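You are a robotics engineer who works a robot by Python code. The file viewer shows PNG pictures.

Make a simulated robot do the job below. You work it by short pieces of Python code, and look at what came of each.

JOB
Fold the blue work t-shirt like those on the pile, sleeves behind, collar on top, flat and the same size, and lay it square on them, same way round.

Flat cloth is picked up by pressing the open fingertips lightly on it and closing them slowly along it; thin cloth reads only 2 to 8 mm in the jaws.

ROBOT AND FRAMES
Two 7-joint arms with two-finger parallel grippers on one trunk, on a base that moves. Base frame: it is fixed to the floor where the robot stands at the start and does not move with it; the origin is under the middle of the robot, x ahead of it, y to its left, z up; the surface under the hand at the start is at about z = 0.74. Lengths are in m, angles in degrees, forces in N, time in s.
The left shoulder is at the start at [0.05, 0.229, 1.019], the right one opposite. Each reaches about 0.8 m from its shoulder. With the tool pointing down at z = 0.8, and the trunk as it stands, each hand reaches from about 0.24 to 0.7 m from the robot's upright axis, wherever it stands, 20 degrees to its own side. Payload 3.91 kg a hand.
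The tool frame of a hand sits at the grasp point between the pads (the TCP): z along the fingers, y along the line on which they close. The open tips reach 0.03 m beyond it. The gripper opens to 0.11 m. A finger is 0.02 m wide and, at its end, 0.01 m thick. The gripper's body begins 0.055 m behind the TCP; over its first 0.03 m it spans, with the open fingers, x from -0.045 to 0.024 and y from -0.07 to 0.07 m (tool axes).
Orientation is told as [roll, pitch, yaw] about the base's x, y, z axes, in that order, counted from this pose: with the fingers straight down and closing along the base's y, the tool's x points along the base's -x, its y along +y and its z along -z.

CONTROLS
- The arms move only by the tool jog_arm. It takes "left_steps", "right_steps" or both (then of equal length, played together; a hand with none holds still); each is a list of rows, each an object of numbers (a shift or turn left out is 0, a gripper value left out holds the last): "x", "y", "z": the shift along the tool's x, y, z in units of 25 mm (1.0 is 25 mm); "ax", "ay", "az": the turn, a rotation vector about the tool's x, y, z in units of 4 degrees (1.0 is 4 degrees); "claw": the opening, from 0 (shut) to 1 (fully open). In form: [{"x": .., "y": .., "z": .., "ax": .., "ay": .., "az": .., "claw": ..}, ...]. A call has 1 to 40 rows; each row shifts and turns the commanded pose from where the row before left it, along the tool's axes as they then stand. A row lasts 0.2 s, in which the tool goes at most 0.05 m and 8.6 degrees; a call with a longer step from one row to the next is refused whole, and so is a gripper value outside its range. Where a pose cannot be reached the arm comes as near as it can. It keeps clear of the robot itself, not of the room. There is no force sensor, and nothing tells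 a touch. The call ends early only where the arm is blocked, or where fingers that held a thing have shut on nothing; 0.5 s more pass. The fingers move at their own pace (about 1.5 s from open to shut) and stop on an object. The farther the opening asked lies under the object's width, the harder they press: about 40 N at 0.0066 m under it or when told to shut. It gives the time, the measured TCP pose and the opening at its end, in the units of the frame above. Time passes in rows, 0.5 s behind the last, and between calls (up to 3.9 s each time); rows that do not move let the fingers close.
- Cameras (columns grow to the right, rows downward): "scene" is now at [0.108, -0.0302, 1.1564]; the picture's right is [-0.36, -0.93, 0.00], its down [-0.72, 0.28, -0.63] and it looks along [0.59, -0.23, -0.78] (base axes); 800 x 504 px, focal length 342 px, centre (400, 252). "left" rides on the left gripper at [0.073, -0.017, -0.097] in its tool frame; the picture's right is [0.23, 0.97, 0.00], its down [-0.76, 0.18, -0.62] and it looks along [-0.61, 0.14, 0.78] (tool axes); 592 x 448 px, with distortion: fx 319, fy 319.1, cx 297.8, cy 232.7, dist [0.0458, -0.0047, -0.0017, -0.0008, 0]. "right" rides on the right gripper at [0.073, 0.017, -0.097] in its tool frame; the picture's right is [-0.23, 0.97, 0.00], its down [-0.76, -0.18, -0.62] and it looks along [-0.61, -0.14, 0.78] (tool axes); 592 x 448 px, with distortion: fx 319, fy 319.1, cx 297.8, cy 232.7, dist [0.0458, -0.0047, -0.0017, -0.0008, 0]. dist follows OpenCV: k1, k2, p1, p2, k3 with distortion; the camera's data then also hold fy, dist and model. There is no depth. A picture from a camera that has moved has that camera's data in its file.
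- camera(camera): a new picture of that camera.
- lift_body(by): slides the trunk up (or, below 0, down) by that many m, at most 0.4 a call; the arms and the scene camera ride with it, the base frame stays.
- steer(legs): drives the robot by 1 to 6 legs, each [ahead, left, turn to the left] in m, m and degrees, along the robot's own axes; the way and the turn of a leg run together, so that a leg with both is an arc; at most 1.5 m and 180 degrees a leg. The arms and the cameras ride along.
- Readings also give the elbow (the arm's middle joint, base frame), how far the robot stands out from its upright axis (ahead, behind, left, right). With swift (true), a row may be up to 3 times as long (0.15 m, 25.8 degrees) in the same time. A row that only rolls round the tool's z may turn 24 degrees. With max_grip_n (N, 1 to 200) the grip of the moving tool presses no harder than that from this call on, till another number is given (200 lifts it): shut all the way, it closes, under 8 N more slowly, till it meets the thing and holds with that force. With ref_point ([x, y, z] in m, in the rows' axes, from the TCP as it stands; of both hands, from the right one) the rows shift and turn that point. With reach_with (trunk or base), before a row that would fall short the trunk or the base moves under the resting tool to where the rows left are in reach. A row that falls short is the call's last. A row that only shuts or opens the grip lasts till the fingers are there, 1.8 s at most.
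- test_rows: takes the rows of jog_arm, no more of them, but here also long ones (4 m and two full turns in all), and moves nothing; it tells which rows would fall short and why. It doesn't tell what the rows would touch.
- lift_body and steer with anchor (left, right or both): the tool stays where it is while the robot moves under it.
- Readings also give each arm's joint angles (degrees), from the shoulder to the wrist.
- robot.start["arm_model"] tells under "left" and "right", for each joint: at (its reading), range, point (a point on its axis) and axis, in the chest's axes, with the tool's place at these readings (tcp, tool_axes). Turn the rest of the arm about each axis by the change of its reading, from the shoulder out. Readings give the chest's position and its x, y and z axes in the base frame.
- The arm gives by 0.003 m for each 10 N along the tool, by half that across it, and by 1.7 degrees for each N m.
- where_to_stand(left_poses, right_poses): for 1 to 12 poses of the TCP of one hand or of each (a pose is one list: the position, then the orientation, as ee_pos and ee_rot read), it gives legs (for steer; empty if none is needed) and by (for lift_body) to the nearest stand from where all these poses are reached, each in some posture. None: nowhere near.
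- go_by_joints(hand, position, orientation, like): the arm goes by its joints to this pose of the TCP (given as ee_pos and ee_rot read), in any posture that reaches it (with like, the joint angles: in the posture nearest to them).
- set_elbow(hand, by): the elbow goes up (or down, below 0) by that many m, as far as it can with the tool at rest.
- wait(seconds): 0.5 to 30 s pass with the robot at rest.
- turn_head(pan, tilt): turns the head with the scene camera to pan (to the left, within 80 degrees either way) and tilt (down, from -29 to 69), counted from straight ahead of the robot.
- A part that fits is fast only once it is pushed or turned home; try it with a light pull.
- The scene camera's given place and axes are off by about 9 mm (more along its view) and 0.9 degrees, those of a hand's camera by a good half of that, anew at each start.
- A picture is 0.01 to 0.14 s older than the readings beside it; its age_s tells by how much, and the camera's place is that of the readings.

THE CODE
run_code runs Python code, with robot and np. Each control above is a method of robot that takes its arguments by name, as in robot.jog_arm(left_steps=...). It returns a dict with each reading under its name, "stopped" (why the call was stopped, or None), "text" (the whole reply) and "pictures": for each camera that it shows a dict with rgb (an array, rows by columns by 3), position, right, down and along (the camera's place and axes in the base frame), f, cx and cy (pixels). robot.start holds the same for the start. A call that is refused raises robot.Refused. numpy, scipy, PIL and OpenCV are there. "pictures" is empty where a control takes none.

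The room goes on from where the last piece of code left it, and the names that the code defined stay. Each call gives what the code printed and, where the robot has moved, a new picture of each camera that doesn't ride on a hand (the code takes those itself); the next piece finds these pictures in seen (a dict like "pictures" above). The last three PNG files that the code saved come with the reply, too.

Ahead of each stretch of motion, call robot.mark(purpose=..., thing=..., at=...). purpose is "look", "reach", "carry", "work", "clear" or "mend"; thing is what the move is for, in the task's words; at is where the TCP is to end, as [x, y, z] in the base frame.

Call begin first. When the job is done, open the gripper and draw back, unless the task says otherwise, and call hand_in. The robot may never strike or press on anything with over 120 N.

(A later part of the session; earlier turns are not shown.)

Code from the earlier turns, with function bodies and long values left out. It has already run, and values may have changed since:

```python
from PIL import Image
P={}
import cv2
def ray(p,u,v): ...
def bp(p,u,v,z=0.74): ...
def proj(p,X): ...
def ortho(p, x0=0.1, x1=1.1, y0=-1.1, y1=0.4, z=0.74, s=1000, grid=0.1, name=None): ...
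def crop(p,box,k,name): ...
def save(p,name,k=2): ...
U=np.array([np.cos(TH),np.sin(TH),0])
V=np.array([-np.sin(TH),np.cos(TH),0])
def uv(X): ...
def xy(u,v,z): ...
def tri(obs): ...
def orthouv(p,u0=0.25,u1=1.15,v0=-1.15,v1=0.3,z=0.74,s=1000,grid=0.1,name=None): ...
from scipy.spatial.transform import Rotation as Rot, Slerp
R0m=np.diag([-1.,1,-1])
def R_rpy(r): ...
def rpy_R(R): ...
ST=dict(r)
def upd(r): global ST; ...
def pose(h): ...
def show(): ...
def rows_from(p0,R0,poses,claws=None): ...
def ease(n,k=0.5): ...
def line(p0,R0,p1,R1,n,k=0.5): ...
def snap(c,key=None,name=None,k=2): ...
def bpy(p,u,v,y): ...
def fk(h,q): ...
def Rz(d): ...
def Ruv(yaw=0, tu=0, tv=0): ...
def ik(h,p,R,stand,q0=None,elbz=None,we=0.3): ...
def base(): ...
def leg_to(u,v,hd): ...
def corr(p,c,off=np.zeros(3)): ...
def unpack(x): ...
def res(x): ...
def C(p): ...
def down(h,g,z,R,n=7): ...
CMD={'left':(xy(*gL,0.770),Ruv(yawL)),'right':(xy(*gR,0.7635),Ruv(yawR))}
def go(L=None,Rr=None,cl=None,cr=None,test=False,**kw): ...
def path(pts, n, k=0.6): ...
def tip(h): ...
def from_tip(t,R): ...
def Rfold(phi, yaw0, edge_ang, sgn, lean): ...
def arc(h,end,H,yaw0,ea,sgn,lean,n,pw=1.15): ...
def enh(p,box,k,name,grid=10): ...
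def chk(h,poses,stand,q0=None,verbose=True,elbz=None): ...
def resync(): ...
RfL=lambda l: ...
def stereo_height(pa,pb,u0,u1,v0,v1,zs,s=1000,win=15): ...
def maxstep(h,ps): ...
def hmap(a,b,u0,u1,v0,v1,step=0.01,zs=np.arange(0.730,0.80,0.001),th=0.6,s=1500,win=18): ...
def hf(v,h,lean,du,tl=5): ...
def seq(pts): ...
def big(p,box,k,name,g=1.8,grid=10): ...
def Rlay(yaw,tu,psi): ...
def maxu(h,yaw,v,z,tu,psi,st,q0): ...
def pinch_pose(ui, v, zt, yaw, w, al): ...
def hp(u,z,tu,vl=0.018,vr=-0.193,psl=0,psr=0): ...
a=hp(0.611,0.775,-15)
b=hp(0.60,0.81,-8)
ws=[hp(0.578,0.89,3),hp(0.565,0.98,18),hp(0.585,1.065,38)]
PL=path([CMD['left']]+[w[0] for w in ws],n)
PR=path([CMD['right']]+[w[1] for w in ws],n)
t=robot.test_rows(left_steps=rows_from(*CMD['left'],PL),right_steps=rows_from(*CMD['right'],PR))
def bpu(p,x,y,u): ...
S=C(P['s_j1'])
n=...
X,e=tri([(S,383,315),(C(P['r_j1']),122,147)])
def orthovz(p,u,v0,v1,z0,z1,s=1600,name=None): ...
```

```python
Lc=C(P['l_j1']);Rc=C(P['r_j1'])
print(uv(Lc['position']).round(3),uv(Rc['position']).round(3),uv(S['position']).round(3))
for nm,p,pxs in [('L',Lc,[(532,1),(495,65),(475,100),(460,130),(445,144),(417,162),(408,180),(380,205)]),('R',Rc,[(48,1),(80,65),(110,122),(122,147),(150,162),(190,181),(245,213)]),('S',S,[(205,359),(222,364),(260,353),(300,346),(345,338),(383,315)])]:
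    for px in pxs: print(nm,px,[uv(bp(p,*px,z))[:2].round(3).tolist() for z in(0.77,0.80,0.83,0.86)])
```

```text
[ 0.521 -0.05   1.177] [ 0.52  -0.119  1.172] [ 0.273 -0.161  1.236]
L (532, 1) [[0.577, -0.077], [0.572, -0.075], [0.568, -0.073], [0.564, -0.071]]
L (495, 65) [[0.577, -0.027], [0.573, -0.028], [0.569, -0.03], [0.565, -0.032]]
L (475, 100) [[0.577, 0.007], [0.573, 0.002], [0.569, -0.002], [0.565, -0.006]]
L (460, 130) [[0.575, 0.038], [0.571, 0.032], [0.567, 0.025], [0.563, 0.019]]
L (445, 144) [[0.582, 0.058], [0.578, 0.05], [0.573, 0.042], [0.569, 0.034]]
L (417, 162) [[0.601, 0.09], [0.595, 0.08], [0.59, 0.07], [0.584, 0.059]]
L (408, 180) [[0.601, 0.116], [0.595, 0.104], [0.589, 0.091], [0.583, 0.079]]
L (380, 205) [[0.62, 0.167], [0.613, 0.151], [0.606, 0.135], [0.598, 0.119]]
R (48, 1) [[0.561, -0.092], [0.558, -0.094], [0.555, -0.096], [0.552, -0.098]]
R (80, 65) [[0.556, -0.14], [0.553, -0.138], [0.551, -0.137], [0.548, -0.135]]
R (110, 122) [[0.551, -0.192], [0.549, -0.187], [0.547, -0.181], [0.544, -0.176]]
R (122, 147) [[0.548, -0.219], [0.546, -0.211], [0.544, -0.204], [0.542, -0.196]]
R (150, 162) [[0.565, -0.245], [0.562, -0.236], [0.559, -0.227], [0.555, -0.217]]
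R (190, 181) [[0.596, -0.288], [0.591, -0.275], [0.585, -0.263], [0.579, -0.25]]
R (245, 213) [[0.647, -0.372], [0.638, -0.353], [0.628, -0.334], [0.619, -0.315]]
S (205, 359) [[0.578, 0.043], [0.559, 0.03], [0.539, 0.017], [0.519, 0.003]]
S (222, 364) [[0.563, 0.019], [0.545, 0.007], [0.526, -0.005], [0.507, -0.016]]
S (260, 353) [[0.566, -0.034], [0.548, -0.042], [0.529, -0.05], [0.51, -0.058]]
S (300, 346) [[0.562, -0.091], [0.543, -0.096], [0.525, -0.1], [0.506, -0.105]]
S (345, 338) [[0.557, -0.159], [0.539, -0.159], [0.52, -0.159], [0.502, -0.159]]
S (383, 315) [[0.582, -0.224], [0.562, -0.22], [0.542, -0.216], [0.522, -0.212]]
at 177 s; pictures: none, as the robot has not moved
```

```python
a=orthouv(C(P['s_h1']),0.65,1.08,-1.13,-0.62,z=0.785,s=1500,grid=0.05); b=orthouv(C(P['s_j1']),0.65,1.08,-1.13,-0.62,z=0.785,s=1500,grid=0.05)
Image.fromarray(np.hstack([a,b])).save('o1.png')
VL,VR=-0.797,-1.012
def hq(ul,ur,z,tu,psl,psr,vl=None,vr=None,dz=0): return from_tip((ul,VL if vl is None else vl,z+0.003),Rlay(90,tu,psl)),from_tip((ur,VR if vr is None else vr,z-0.003+dz),Rlay(270,tu,psr))
for st in [(0.183,-0.525,-13,1.10),(0.175,-0.525,-16,1.10)]:
    qa=np.array([107,10,-80,90,-110,95,0.]);qb=np.array([108,50,-81,100,-106,60,-40.])
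    print(st)
    for w in [(0.80,0.80,1.115,70,15,0),(0.88,0.89,1.10,80,20,0),(0.925,0.95,1.04,82,24,0),(0.90,0.91,0.98,78,22,0),(0.84,0.84,0.89,72,18,0),(0.765,0.765,0.81,65,12,0)]:
        l,r_=hq(*w)
        qa,e,ea,el=ik('left',*l,st,q0=qa); qb,e2,ea2,el2=ik('right',*r_,st,q0=qb)
        print(w,qa.round(0),round(e,3),round(ea,1),'|',qb.round(0),round(e2,3),el2.round(2))
```

```text
(0.183, -0.525, -13, 1.1)
(0.8, 0.8, 1.115, 70, 15, 0) [ 108.  -10.  -97.   62. -139.   70.   -7.] 0.0 0.0 | [  97.   57.  -84.   80. -106.   34.  -72.] 0.0 [ 0.3  -1.04  1.12]
(0.88, 0.89, 1.1, 80, 20, 0) [ 101.   -9. -103.   50. -152.   50.   -3.] 0.0 0.0 | [  90.   42.  -83.   57. -100.   16.  -84.] 0.0 [ 0.37 -1.    1.1 ]
(0.925, 0.95, 1.04, 82, 24, 0) [  92.  -12. -106.   35. -161.   34.    1.] 0.0 0.0 | [  80.   19.  -48.   20.  -73.   20. -147.] 0.0 [ 0.45 -0.91  1.06]
(0.9, 0.91, 0.98, 78, 22, 0) [  89.  -11. -108.   41. -163.   42.    5.] 0.0 0.0 | [  70.   33.  -59.   45.  -96.   15. -111.] 0.0 [ 0.4  -0.97  1.02]
(0.84, 0.84, 0.89, 72, 18, 0) [  84.  -12. -112.   51. -163.   54.   12.] 0.0 0.0 | [  53.   42.  -49.   65. -120.   18.  -90.] 0.0 [ 0.33 -1.    0.97]
(0.765, 0.765, 0.81, 65, 12, 0) [  76.  -17. -113.   54. -161.   67.   16.] 0.0 0.0 | [  38.   49.  -45.   77. -129.   19.  -81.] 0.0 [ 0.27 -1.01  0.94]
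(0.175, -0.525, -16, 1.1)
(0.8, 0.8, 1.115, 70, 15, 0) [ 107.   -5.  -97.   65. -140.   71.   -7.] 0.0 0.0 | [  96.   51.  -83.   75. -104.   33.  -75.] 0.0 [ 0.3  -1.04  1.12]
(0.88, 0.89, 1.1, 80, 20, 0) [ 101.   -4. -103.   53. -153.   52.   -3.] 0.0 0.0 | [ 88.  33. -76.  48. -93.  18. -97.] 0.0 [ 0.38 -0.98  1.1 ]
(0.925, 0.95, 1.04, 82, 24, 0) [  93.   -7. -106.   39. -163.   36.    2.] 0.0 0.0 | [  84.   10.  -49.    8.  -62.   20. -161.] 0.013 [ 0.44 -0.88  1.08]
(0.9, 0.91, 0.98, 78, 22, 0) [  90.   -7. -109.   45. -163.   43.    7.] 0.0 0.0 | [  76.   24.  -67.   33.  -68.   14. -134.] 0.0 [ 0.4  -0.94  1.04]
(0.84, 0.84, 0.89, 72, 18, 0) [  85.   -8. -112.   54. -163.   56.   13.] 0.0 0.0 | [  60.   37.  -58.   58. -112.   15.  -95.] 0.0 [ 0.33 -0.99  0.98]
(0.765, 0.765, 0.81, 65, 12, 0) [  77.  -13. -113.   57. -161.   68.   17.] 0.0 0.0 | [  45.   45.  -52.   72. -126.   18.  -84.] 0.0 [ 0.27 -1.01  0.95]
at 177 s; pictures: o1.png
```

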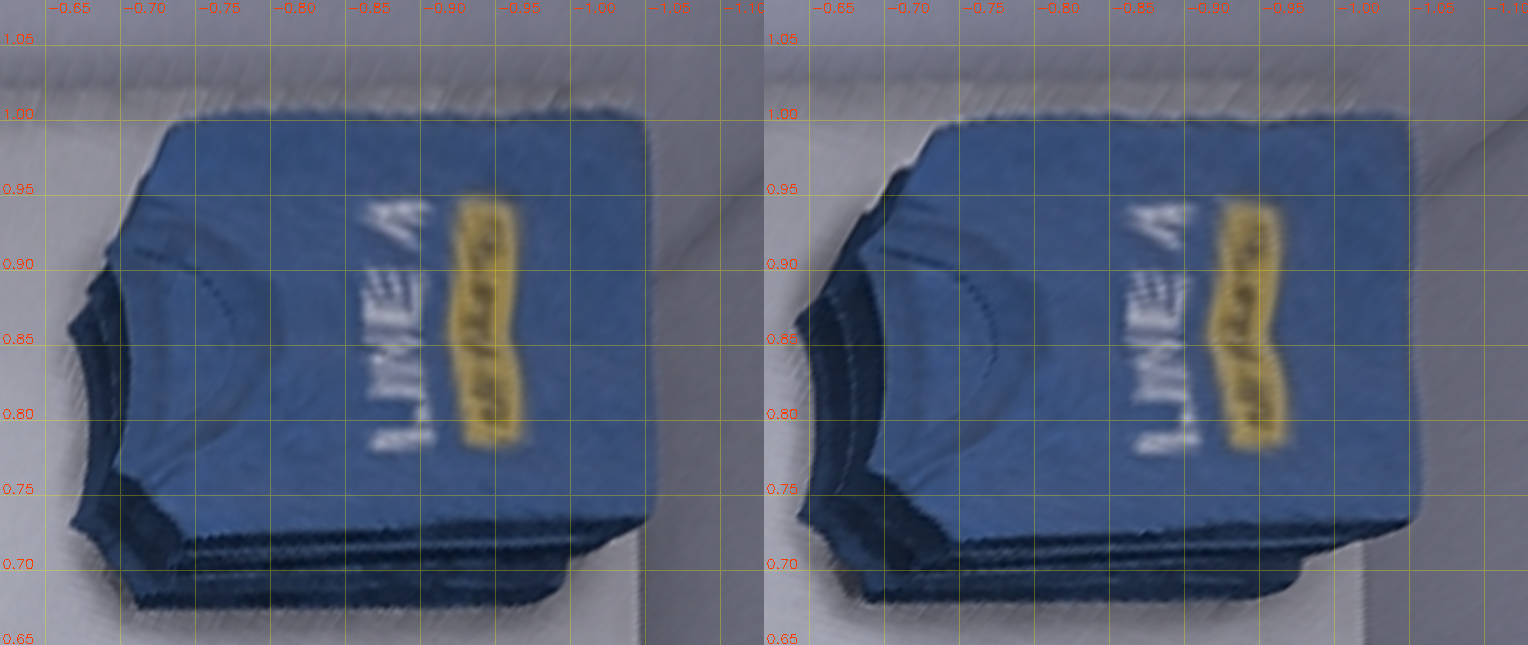

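```python
tg=xy(0.15,-0.95,0.97); good=[]
for k,p in P.items():
    try:
        pc=C(p); d=(tg-np.array(pc['position']))@np.array(pc['along'])
        q=proj(pc,tg); H,W=p['rgb'].shape[:2]
        if d>0 and 0<q[0]<W and 0<q[1]<H: good.append(k); print(k,p['cam'],q.round(0),uv(pc['position']).round(2))
    except Exception as e: pass
```

```text
s1 scene [507.  66.] [ 0.07 -0.1   1.16]
l_h4 left [533. 291.] [0.67 0.14 0.85]
l_h6 left [496. 252.] [0.66 0.12 0.88]
l_h7 left [502. 264.] [0.67 0.09 0.85]
l_h8 left [497. 253.] [0.68 0.14 0.84]
l_h9 left [498. 252.] [0.68 0.16 0.84]
at 177 s; pictures: none, as the robot has not moved
```

```python
big(P['s1'],(380,0,700,200),4,'c1.png',g=1.3)
big(P['l_h6'],(390,130,592,330),5,'c2.png',g=1.5)
```

```text
at 177 s; pictures: c1.png, c2.png
```

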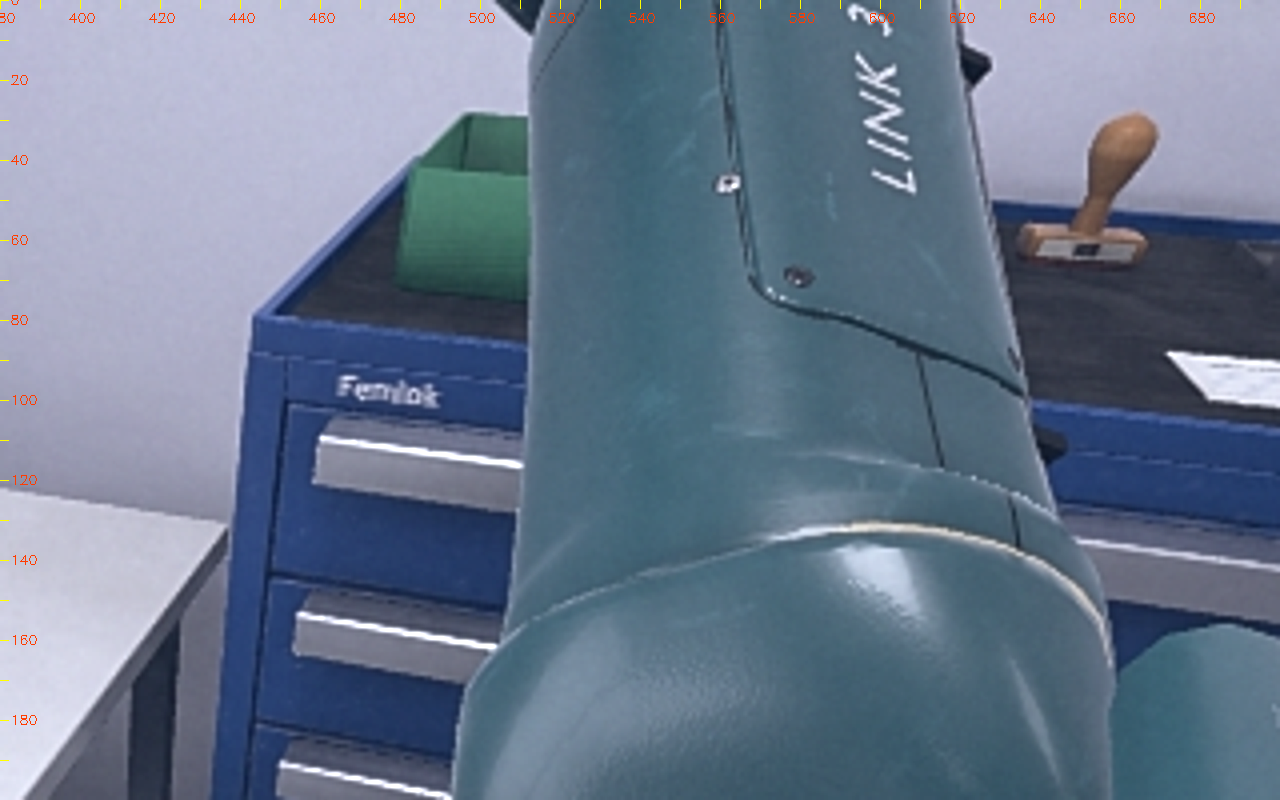

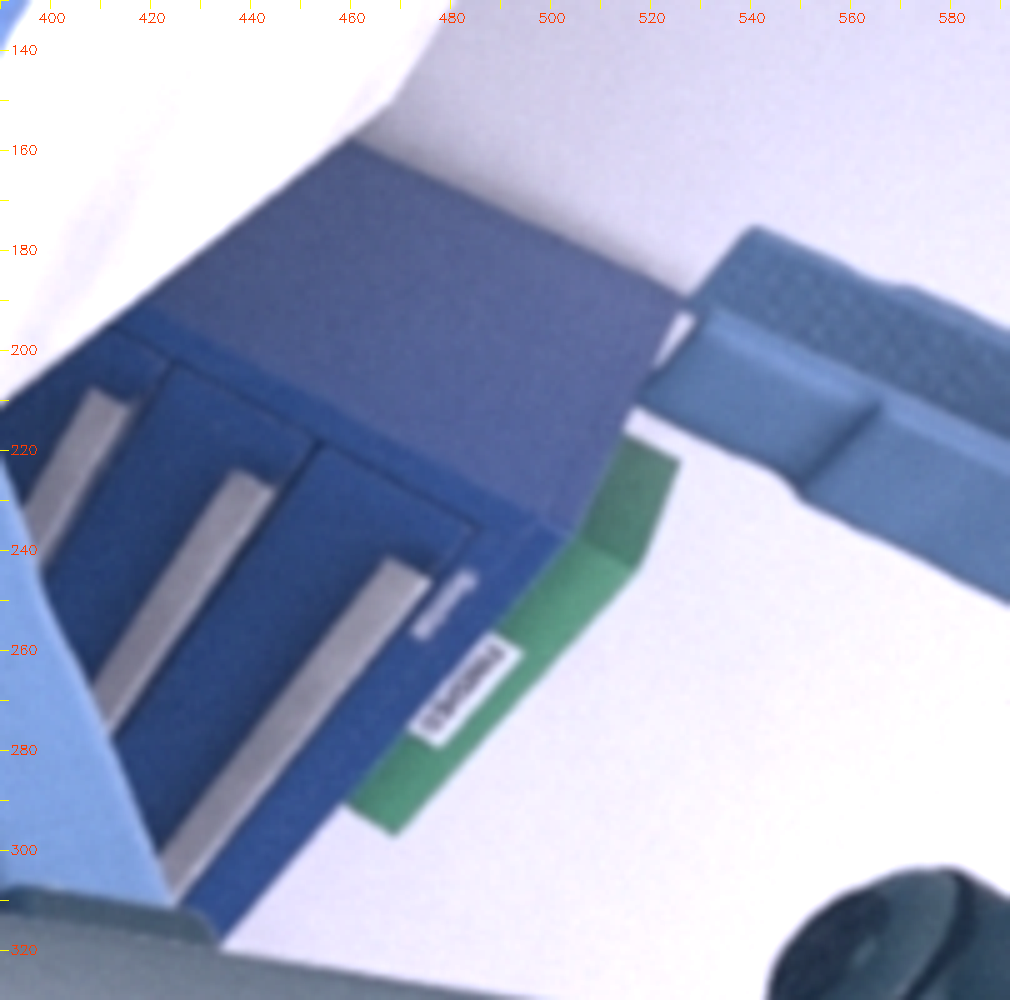

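```python
A=C(P['s1']);B=C(P['l_h6'])
for n,a,b in [('cab top corner',(443.5,79.5),(505,237.5)),('box front',(483.5,42),(518,244)),('box back',(497,28.5),(526,222.5)),('cab back',(484,39),(527,190))]:
    X,e=tri([(A,*a),(B,*b)]); print(n,uv(X).round(3),e)
```

```text
cab top corner [ 0.257 -0.835  0.957] [array([0.6, 1.8]), array([1.6, 0.1])]
box front [ 0.207 -0.958  1.005] [array([0.6, 2.5]), array([2.1, 0.2])]
box back [ 0.208 -1.147  1.003] [array([0.6, 2.6]), array([2.3, 0.2])]
cab back [ 0.261 -1.3    0.952] [array([0.6, 2.5]), array([2.4, 0.1])]
at 177 s; pictures: none, as the robot has not moved
```

```python
stB=(0.183,-0.525,-13.0)
def rel(poseB,stB,stN):
    p,R=poseB; Rr=Rz(stN[2]-stB[2]); return (xy(stN[0],stN[1],0)+Rr@(p-xy(stB[0],stB[1],0)),Rr@R)
stN=base()
l,r_=hq(0.79,0.79,1.125,68,12,0)
l=rel(l,stB,stN); r_=rel(r_,stB,stN)
m=hp(0.63,1.105,48,vl=-0.06,vr=-0.272)
n=16
PL=path([CMD['left'],m[0],l],n,k=0.9); PR=path([CMD['right'],m[1],r_],n,k=0.9)
print(maxstep('left',PL),maxstep('right',PR),[round(float(np.linalg.norm(a[0]-b[0])),3) for a,b in zip(PL,PR)])
t=robot.test_rows(left_steps=rows_from(*CMD['left'],PL),right_steps=rows_from(*CMD['right'],PR)); print(t['text'])
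```

```text
(np.float64(0.0393), np.float64(3.2)) (np.float64(0.0408), np.float64(3.2)) [0.211, 0.212, 0.212, 0.213, 0.214, 0.215, 0.216, 0.217, 0.218, 0.219, 0.219, 0.22, 0.22, 0.221, 0.221, 0.221]
every row is in reach
at 178 s; pictures: scene
```

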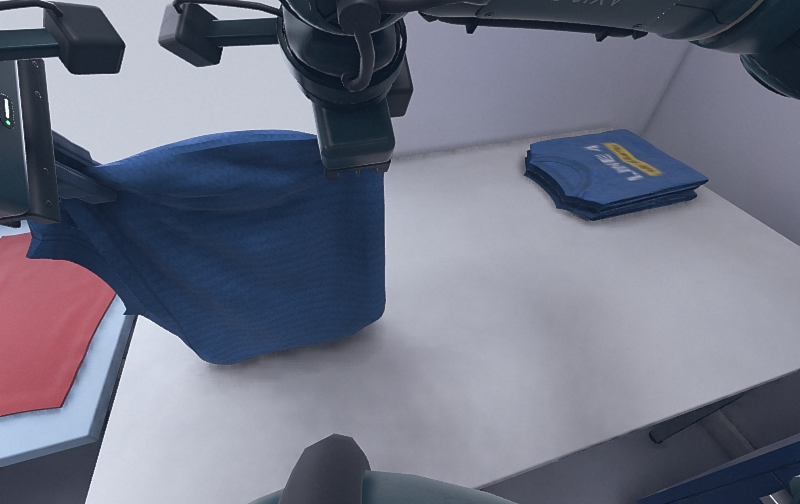

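```python
VL,VR=-0.797,-1.009
l,r_=hq(0.79,0.79,1.125,68,12,0)
l=rel(l,stB,stN); r_=rel(r_,stB,stN)
m=hp(0.63,1.105,48,vl=-0.06,vr=-0.271)
PL=path([CMD['left'],m[0],l],n,k=0.9); PR=path([CMD['right'],m[1],r_],n,k=0.9)
robot.mark(purpose='carry',thing='folded t-shirt, to the pile',at=[float(x) for x in xy(0.765,-0.79,1.135)])
r=go(PL,PR)
snap('scene','s_j2','s_j2.png')
if r['stopped'] is None and ST['right_elbow'][2]>1.08:
    r=upd(robot.steer(legs=[leg_to(*stB)])); resync(); show()
    print(tip('left').round(3),tip('right').round(3))
    snap('scene','s_j3'); snap('left','l_j3','l_j3.png'); snap('right','r_j3','r_j3.png')
```

```text
left uv [ 0.7471 -0.3543  1.1384] rot [-67.8, 0.2, 89.9] w 0.007 q [106.2, -12.6, -91.4, 59.0, -139.8, 75.8, -10.1] elb [ 0.502 -0.042  1.185]
right uv [ 0.7644 -0.571   1.1332] rot [67.9, 0.0, -78.2] w 0.0073 q [95.8, 58.5, -79.7, 81.9, -105.2, 39.1, -73.2] elb [ 0.306 -0.645  1.124]
t 181.6 base uv [ 0.1463 -0.1383] head -1.1 chest [ 0.1489 -0.134   1.102 ] out [0.7, 0.3, 0.3, 0.55] stopped None
left meas-cmd [ 0.0003 -0.0003 -0.0008] 0.3
right meas-cmd [-0.0003  0.     -0.    ] 0.1
left uv [ 0.7578 -0.764   1.1387] rot [-68.1, 0.0, 85.0] w 0.007 q [106.3, -12.6, -91.6, 59.3, -140.0, 75.9, -10.0] elb [ 0.541 -0.431  1.185]
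right uv [ 0.7572 -0.9816  1.1332] rot [67.9, 0.0, -83.2] w 0.0073 q [95.9, 58.5, -79.7, 81.9, -105.2, 39.2, -73.2] elb [ 0.293 -1.015  1.124]
t 190.4 base uv [ 0.1832 -0.4952] head -6.5 chest [ 0.1814 -0.4932  1.1021] out [0.7, 0.3, 0.3, 0.55] stopped stopped in leg 1: the robot was blocked (the scanner: something stands in the base's way); the commanded pose is now the measured one
[ 0.785 -0.77   1.128] [ 0.785 -0.982  1.122]
at 192 s; pictures: scene, s_j2.png, l_j3.png, r_j3.png
```

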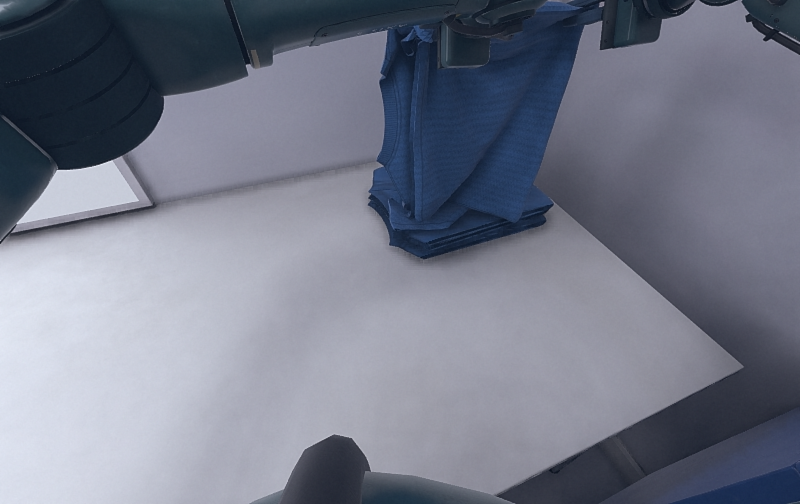

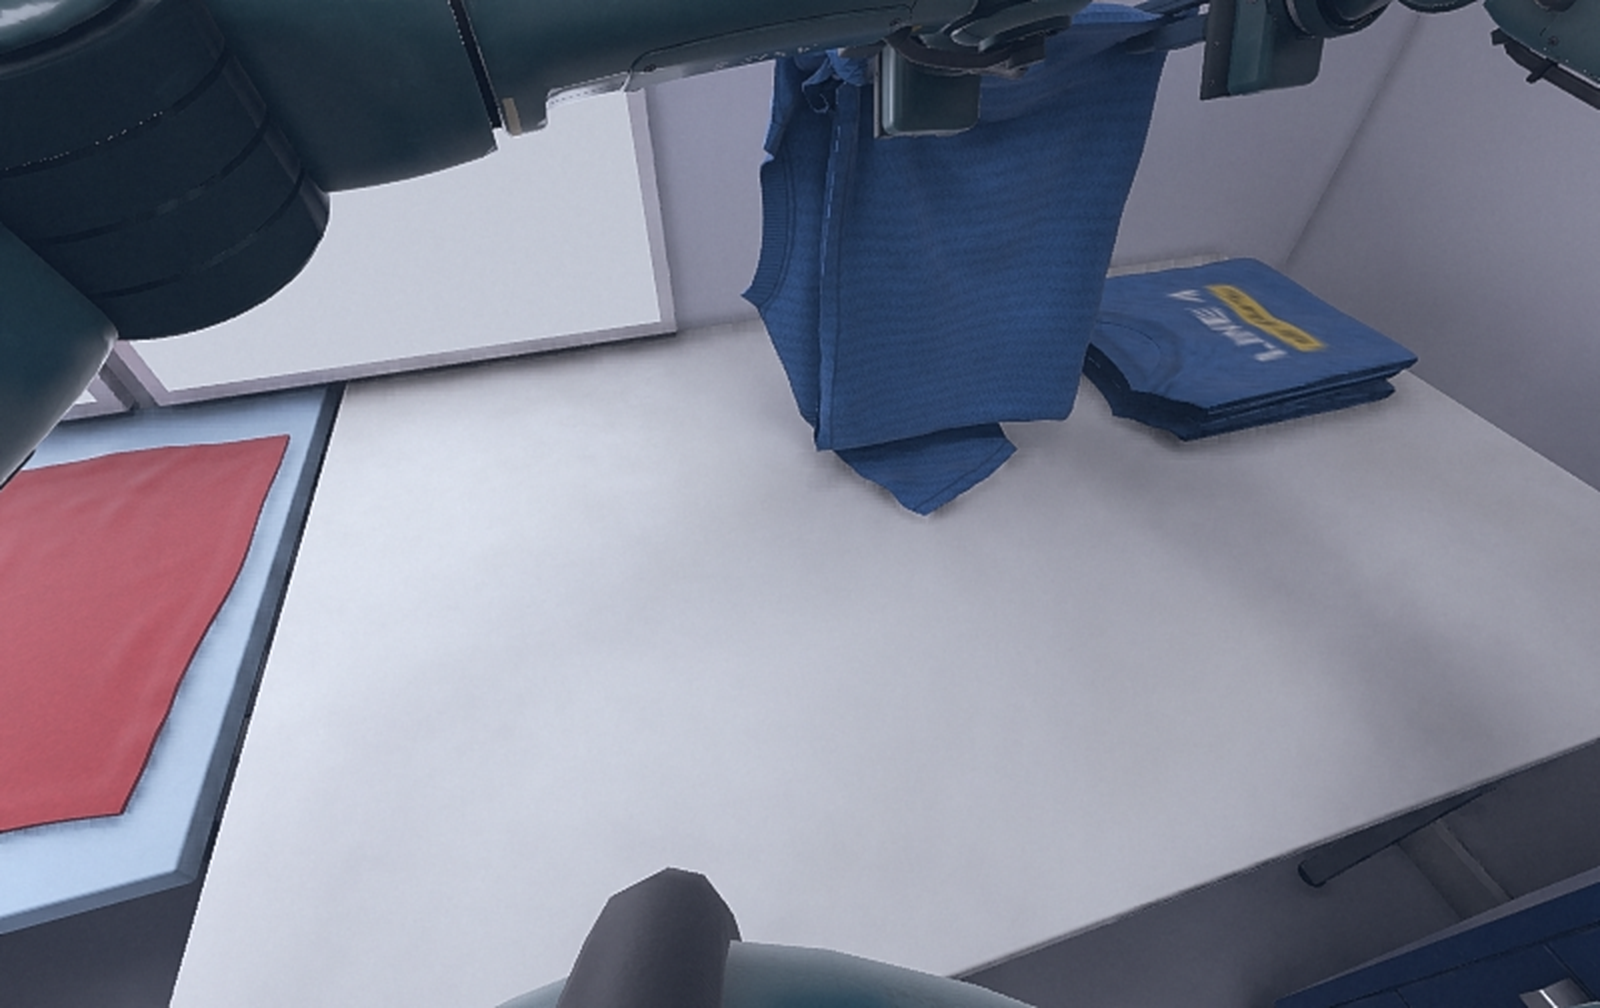

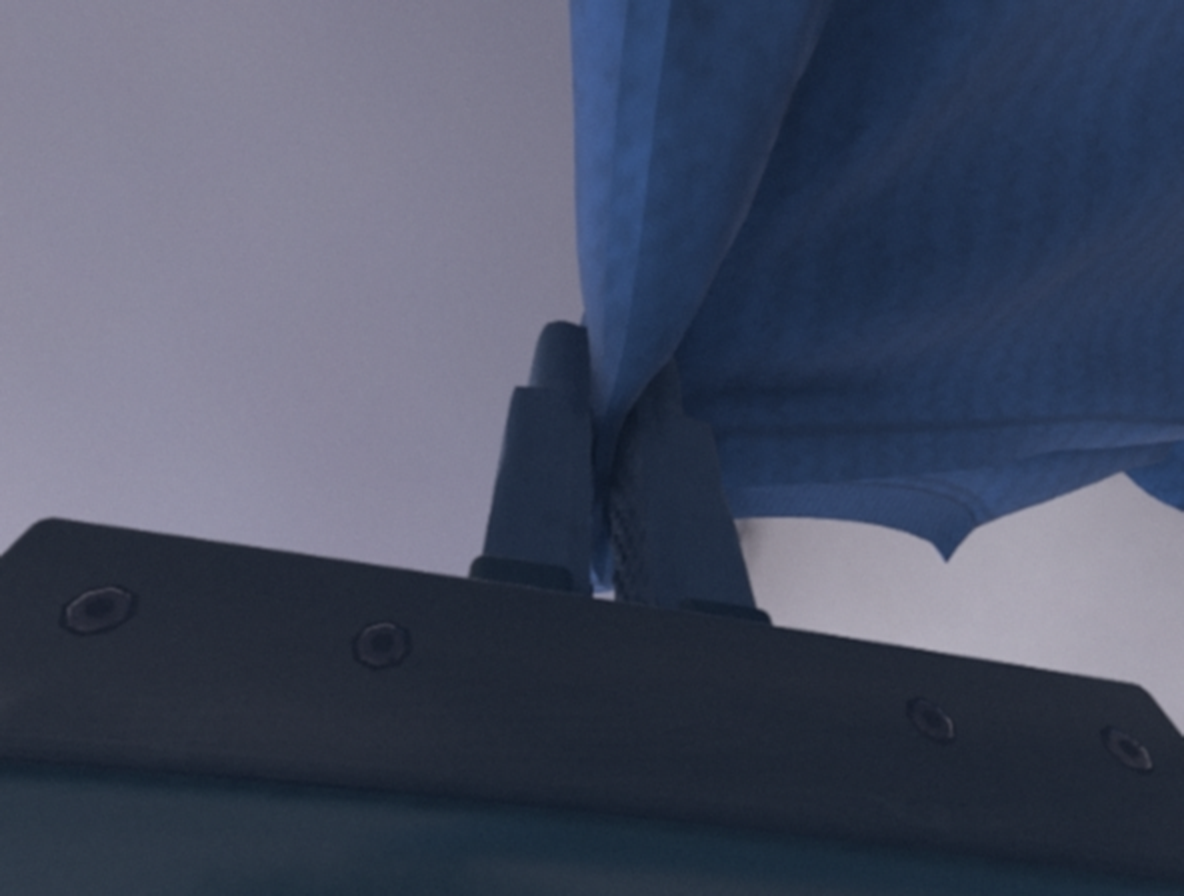

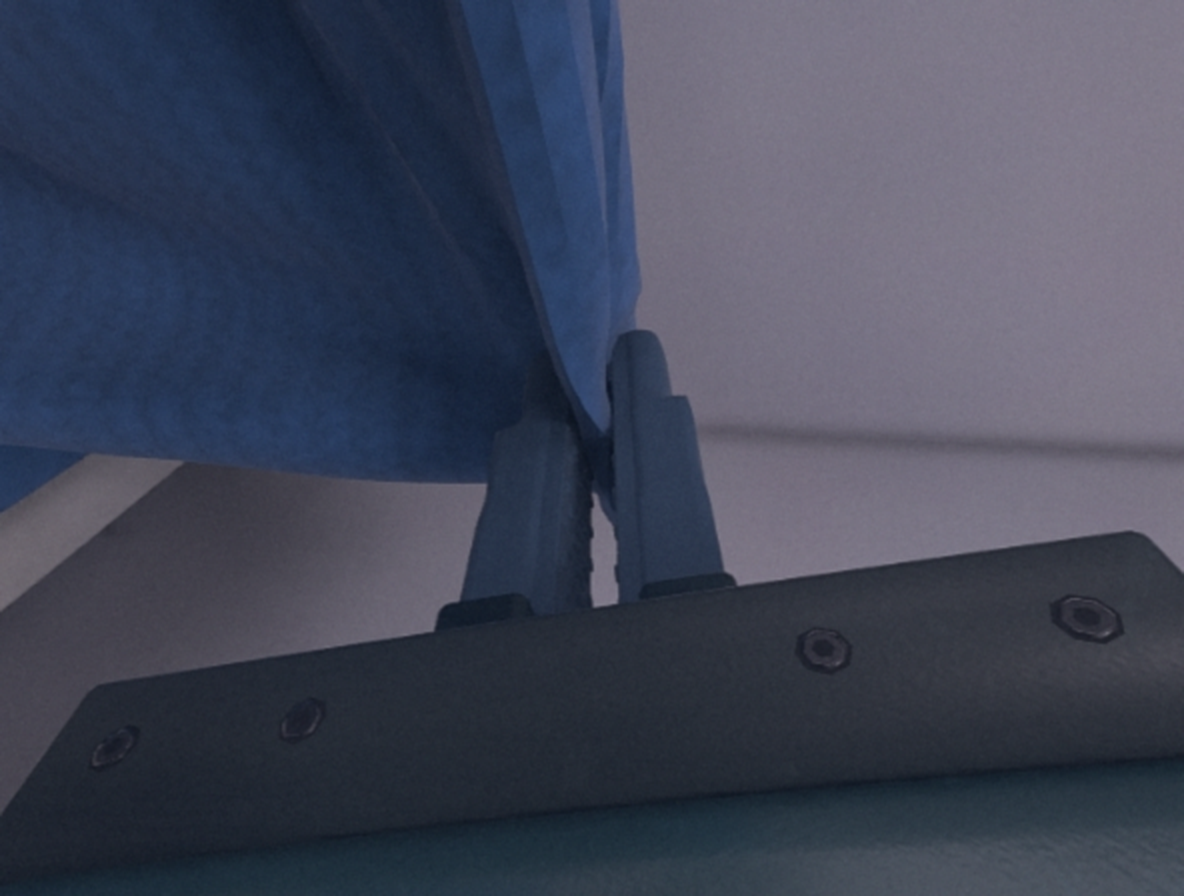

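```python
big(P['s_j3'],(350,0,610,280),5,'c1.png',g=2.2)
big(P['s_j2'],(350,0,610,280),5,'c2.png',g=2.2)
```

```text
at 192 s; pictures: c1.png, c2.png
```

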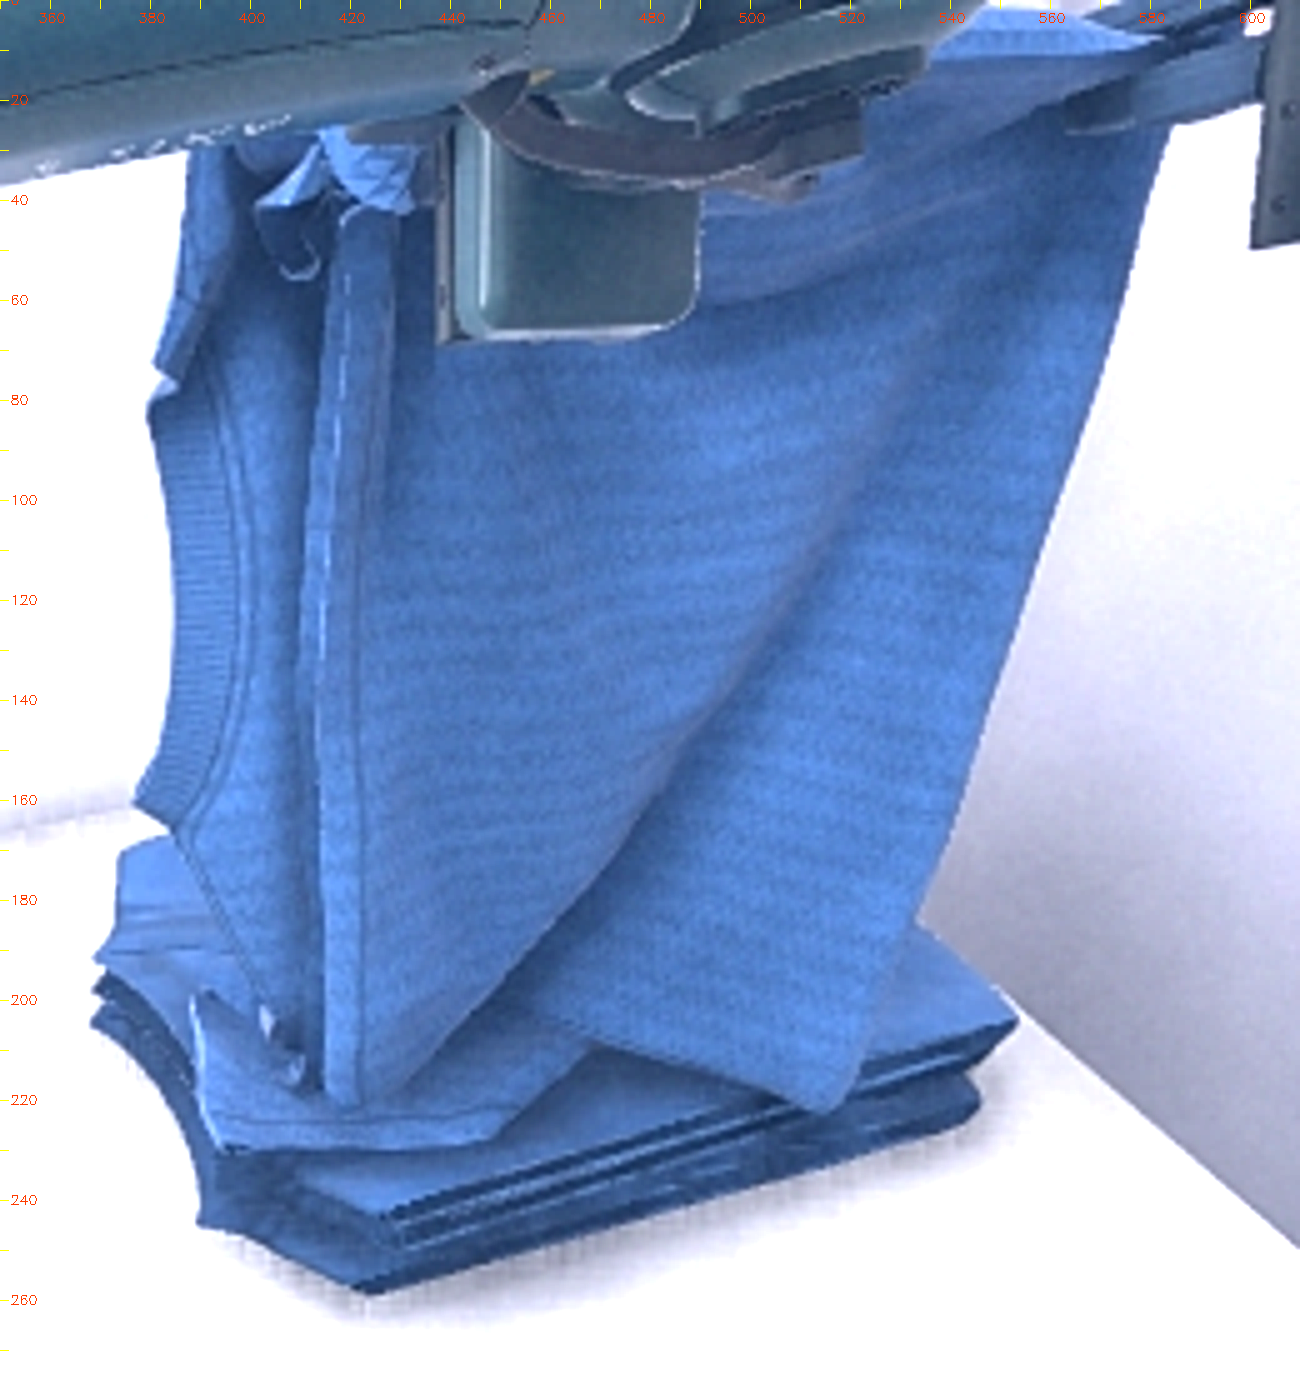

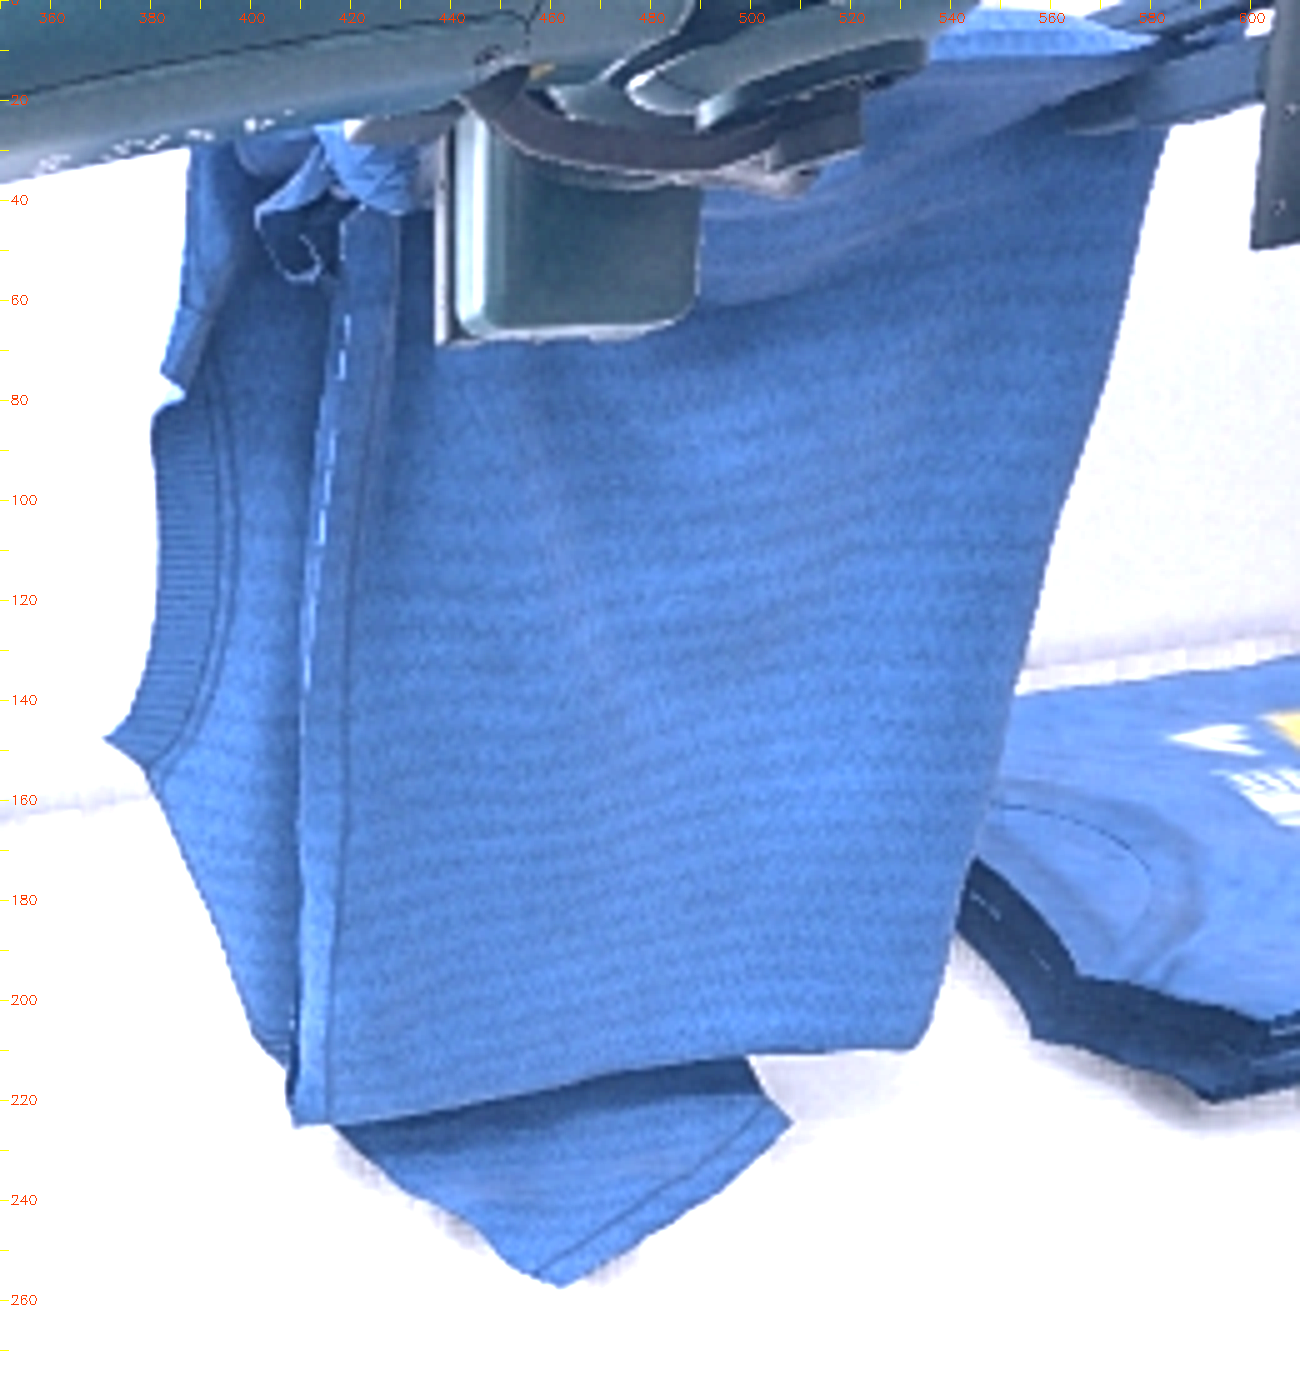

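```python
def bpplane(p,x,y,X0,n):
    d=ray(p,x,y); o=np.array(p['position']); t=((X0-o)@n)/(d@n); return uv(o+d*t)
S2=C(P['s_j2']); S3=C(P['s_j3']); R3=C(P['r_j3']); L3=C(P['l_j3'])
def tipof(p,h):
    st=p['st']; R=Rot.from_euler('xyz',st[h+'_ee_rot'],degrees=True).as_matrix()@R0m; return np.array(st[h+'_ee_pos'])+R[:,2]*0.03
tl,tr=tipof(P['s_j2'],'left'),tipof(P['s_j2'],'right'); print(uv(tl).round(3),uv(tr).round(3))
n=np.cross(tl-tr,[0,0,1]); n/=np.linalg.norm(n); n=n if n@U>0 else -n
for nm,px in[('hem bottom',(410,225)),('F bottom',(535,208)),('mid bottom',(480,212)),('neck low',(371,147.5)),('neck up',(380,85)),('sleeve tip',(462,257)),('sleeve tip2',(508,225)),('shoulder',(401,208))]:
    print(nm,[bpplane(S2,*px,tl+n*o,n).round(3).tolist() for o in(-0.02,0.01,0.04)])
print('sleeve on table',uv(bp(S2,462,257,0.738)).round(3),uv(bp(S2,508,225,0.738)).round(3))
# F edge: plane from the right camera crossed with scene rays
d1=ray(R3,243,241.5);d2=ray(R3,2,222); nF=np.cross(d1,d2)
for px in[(584,28),(571,80),(556,120),(541,160),(531,190),(521,215)]: print('F',bpplane(S3,*px,np.array(R3['position']),nF).round(3))
X,e=tri([(S3,377,160.5),(L3,473.5,280.5)]); print('neck low',uv(X).round(3),e)
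for px in[(395,230),(448,228),(389,199),(468,210)]: print('sleeve',uv(bp(S3,*px,0.79)).round(3))
```

```text
[ 0.775 -0.358  1.127] [ 0.792 -0.569  1.122]
hem bottom [[0.752, -0.322, 0.796], [0.783, -0.332, 0.768], [0.814, -0.343, 0.739]]
F bottom [[0.777, -0.626, 0.755], [0.809, -0.657, 0.724], [0.842, -0.687, 0.692]]
mid bottom [[0.765, -0.479, 0.784], [0.796, -0.5, 0.755], [0.828, -0.52, 0.726]]
neck low [[0.746, -0.253, 0.974], [0.776, -0.258, 0.957], [0.807, -0.264, 0.94]]
neck up [[0.747, -0.27, 1.062], [0.778, -0.277, 1.051], [0.809, -0.284, 1.04]]
sleeve tip [[0.763, -0.457, 0.656], [0.794, -0.476, 0.619], [0.826, -0.495, 0.581]]
sleeve tip2 [[0.772, -0.564, 0.723], [0.804, -0.59, 0.69], [0.836, -0.616, 0.656]]
shoulder [[0.75, -0.303, 0.843], [0.781, -0.312, 0.818], [0.812, -0.321, 0.792]]
sleeve on table [ 0.694 -0.415  0.738] [ 0.757 -0.552  0.738]
F [ 0.624 -0.86   1.145]
F [ 0.505 -0.743  1.146]
F [ 0.55  -0.788  1.089]
F [ 0.637 -0.876  0.98 ]
F [ 0.658 -0.898  0.909]
F [ 0.936 -1.179  0.562]
neck low [ 0.799 -0.677  0.934] [array([-2.3, -2.2]), array([ 6.8, -1.3])]
sleeve [ 0.769 -0.702  0.79 ]
sleeve [ 0.738 -0.801  0.79 ]
sleeve [ 0.867 -0.725  0.79 ]
sleeve [ 0.774 -0.866  0.79 ]
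at 192 s; pictures: none, as the robot has not moved
```

```python
def sim2d(way,lg=0.017,mu=0.35,damp=1.0,T_end=0.8,tau=0.08,L=0.46,ds=0.01,rec=None):
    # way: rows (u,z,tu) each 0.2 s, first is the start
    N=int(round(L/ds)); g=9.81; EI=g*lg**3; m=ds; dt=1e-4; ks=0.25*m/dt**2
    way=np.array(way,float); ts=np.arange(len(way))*0.2
    h=way[0].copy(); d=np.array([np.sin(np.radians(h[2])),-np.cos(np.radians(h[2]))])
    X=np.zeros((N+2,2)); X[0]=h[:2]-d*ds; X[1]=h[:2]
    for i in range(2,N+2): X[i]=[h[0]+0.008,h[1]-(i-1.3)*ds]
    Vv=np.zeros_like(X); s=(np.arange(N+2)-1)*ds; frames=[]
    nst=int((ts[-1]+T_end+0.5)/dt)
    for k in range(nst):
        t=k*dt-0.5
        tg=np.array([np.interp(t,ts,way[:,j]) for j in range(3)]) if k%20==0 else tg
        h+=(tg-h)*dt/tau; a=np.radians(h[2]); d=np.array([np.sin(a),-np.cos(a)])
        E=X[1:]-X[:-1]; l=np.sqrt((E*E).sum(1)); Tn=E/l[:,None]
        f=(ks*(l-ds)+20*m*((Vv[1:]-Vv[:-1])*Tn).sum(1)*10)[:,None]*Tn
        F=np.zeros_like(X); F[:-1]+=f; F[1:]-=f
        th=np.arctan2(Tn[:-1,0]*Tn[1:,1]-Tn[:-1,1]*Tn[1:,0],(Tn[:-1]*Tn[1:]).sum(1)); M=EI/ds*th
        Nn=np.stack([-Tn[:,1],Tn[:,0]],1)/l[:,None]
        a1=M[:,None]*Nn[:-1]; a2=M[:,None]*Nn[1:]
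        F[:-2]-=a1; F[1:-1]+=a1+a2; F[2:]-=a2
        F[:,1]-=m*g; Vv+=dt*F/m; Vv*=1-dt*(damp if t>0 else 30)
        fl=np.where((X[:,0]>0.722)&(X[:,0]<1.005)&(X[:,1]>0.775),0.788,0.738)
        c=(X[:,1]+dt*Vv[:,1]<fl)
        if c.any():
            dv=(fl[c]-X[c,1])/dt-Vv[c,1]; dv=np.clip(dv,0,0.2+np.maximum(-Vv[c,1],0)); Vv[c,1]+=dv; Vv[c,0]-=np.clip(Vv[c,0],-mu*dv,mu*dv)
        X+=dt*Vv; X[0]=h[:2]-d*ds; X[1]=h[:2]; Vv[:2]=0
        if k%2000==0 and t>=0: frames.append(X.copy())
    frames.append(X.copy()); return frames
def draw(frs,name):
    ims=[]
    for fr in frs:
        im=np.full((600,450,3),255,np.uint8)
        f=lambda p:(int((p[0]-0.65)*1000),int((1.32-p[1])*1000))
        cv2.rectangle(im,f((0.722,0.785)),f((1.0,0.735)),(200,200,200),-1)
        for i,X in enumerate(fr):
            c=(0,0,255) if i==len(fr)-1 else (255,160,120)
            for a,b in zip(X[:-1],X[1:]): cv2.line(im,f(a),f(b),c,1)
        ims.append(im)
    Image.fromarray(np.hstack(ims)).save(name)
def rows(pts,n):
    pts=np.array(pts,float); d=np.r_[0,np.cumsum(np.linalg.norm(np.diff(pts[:,:2],axis=0),axis=1))]; t=np.linspace(0,d[-1],n+1)
    return np.stack([np.interp(t,d,pts[:,j]) for j in range(3)],1)
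import time; t0=time.time()
pts=[(0.78,1.25,70),(0.915,1.11,80),(0.92,1.0,80),(0.89,0.92,76),(0.765,0.81,65)]
res=[]
for n in(24,12,7):
    fr=sim2d(rows(pts,n)); X=fr[-1]; i=X[:,0].argmax(); print(n,'far',X[i].round(3),'s',(i-1)*0.01,'tip',X[-1].round(3),'maxz',X[4:,1].max().round(3)); res.append(fr)
draw(res,'o1.png'); print(time.time()-t0)
```

```text
24 far [0.989 0.794] s 0.24 tip [0.771 0.788] maxz 0.802
12 far [0.985 0.798] s 0.23 tip [0.762 0.788] maxz 0.802
7 far [0.965 0.799] s 0.21 tip [0.788 0.788] maxz 0.803
13.390605211257935
at 192 s; pictures: o1.png
```

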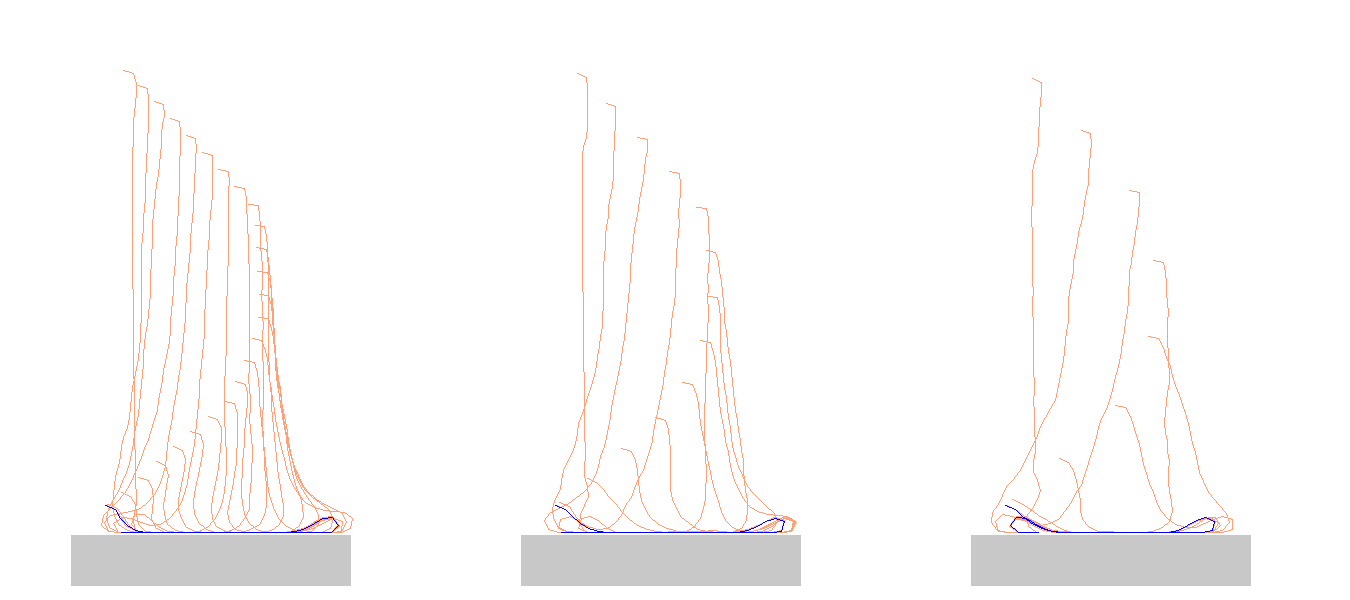

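```python
print(base())
def trial(ws,ns,show_q=False):
    Ls=[CMD['left']];Rs=[CMD['right']];PL=[];PR=[]
    for w,n in zip(ws,ns):
        l,r_=hq(*w); PL+=line(*Ls[-1],*l,n,0); PR+=line(*Rs[-1],*r_,n,0); Ls.append(l);Rs.append(r_)
    t=robot.test_rows(left_steps=rows_from(*CMD['left'],PL),right_steps=rows_from(*CMD['right'],PR)); print(t['text'][:900])
for ul,ur in[(0.90,0.915),(0.91,0.925),(0.92,0.935)]:
    print(ul,ur)
    trial([(0.76,0.76,1.26,75,18,4),(ul,ur,1.11,88,30,10),(ul,ur,1.0,80,30,10),(0.87,0.88,0.92,72,27,8),(0.765,0.765,0.815,65,18,2)],[4,6,3,3,4])
```

```text
(np.float64(0.183213582001833), np.float64(-0.495219409322835), -13.5)
0.9 0.915
every row is in reach
0.91 0.925
every row is in reach
0.92 0.935
every row is in reach
at 193 s; pictures: scene
```

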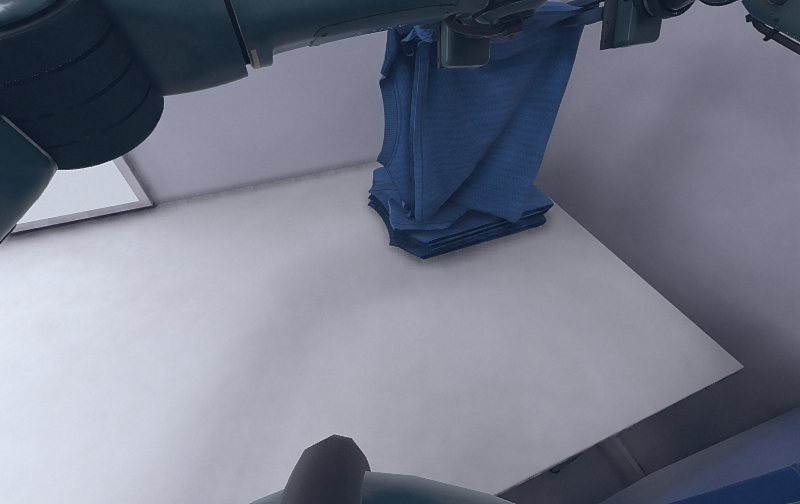

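```python
l,r_=hq(0.765,0.765,1.262,75,16,3)
n=8
PL=path([CMD['left'],l],n,k=0.9); PR=path([CMD['right'],r_],n,k=0.9)
print(maxstep('left',PL),maxstep('right',PR))
robot.mark(purpose='mend',thing='t-shirt sleeve that dropped out, lifted free over the pile',at=[float(x) for x in l[0]])
r=go(PL,PR)
snap('scene','s_k0'); snap('left','l_k0'); snap('right','r_k0')
big(P['s_k0'],(350,0,610,280),5,'c1.png',g=2.2)
```

```text
(np.float64(0.0255), np.float64(1.5)) (np.float64(0.0254), np.float64(1.4))
left uv [ 0.7374 -0.7887  1.2731] rot [-74.9, 0.1, 80.9] w 0.007 q [118.0, -19.1, -85.0, 45.2, -135.6, 71.2, -21.8] elb [ 0.5   -0.455  1.238]
right uv [ 0.7357 -1.0071  1.2667] rot [75.1, -0.2, -85.8] w 0.0073 q [105.8, 56.5, -72.9, 74.9, -102.0, 47.3, -78.7] elb [ 0.296 -1.01   1.159]
t 194.9 base uv [ 0.1832 -0.4952] head -6.5 chest [ 0.1815 -0.4933  1.1021] out [0.69, 0.3, 0.3, 0.54] stopped None
left meas-cmd [0.0002 0.0003 0.0003] 0.2
right meas-cmd [-0.0004  0.0004 -0.0001] 0.3
at 195 s; pictures: scene, c1.png
```

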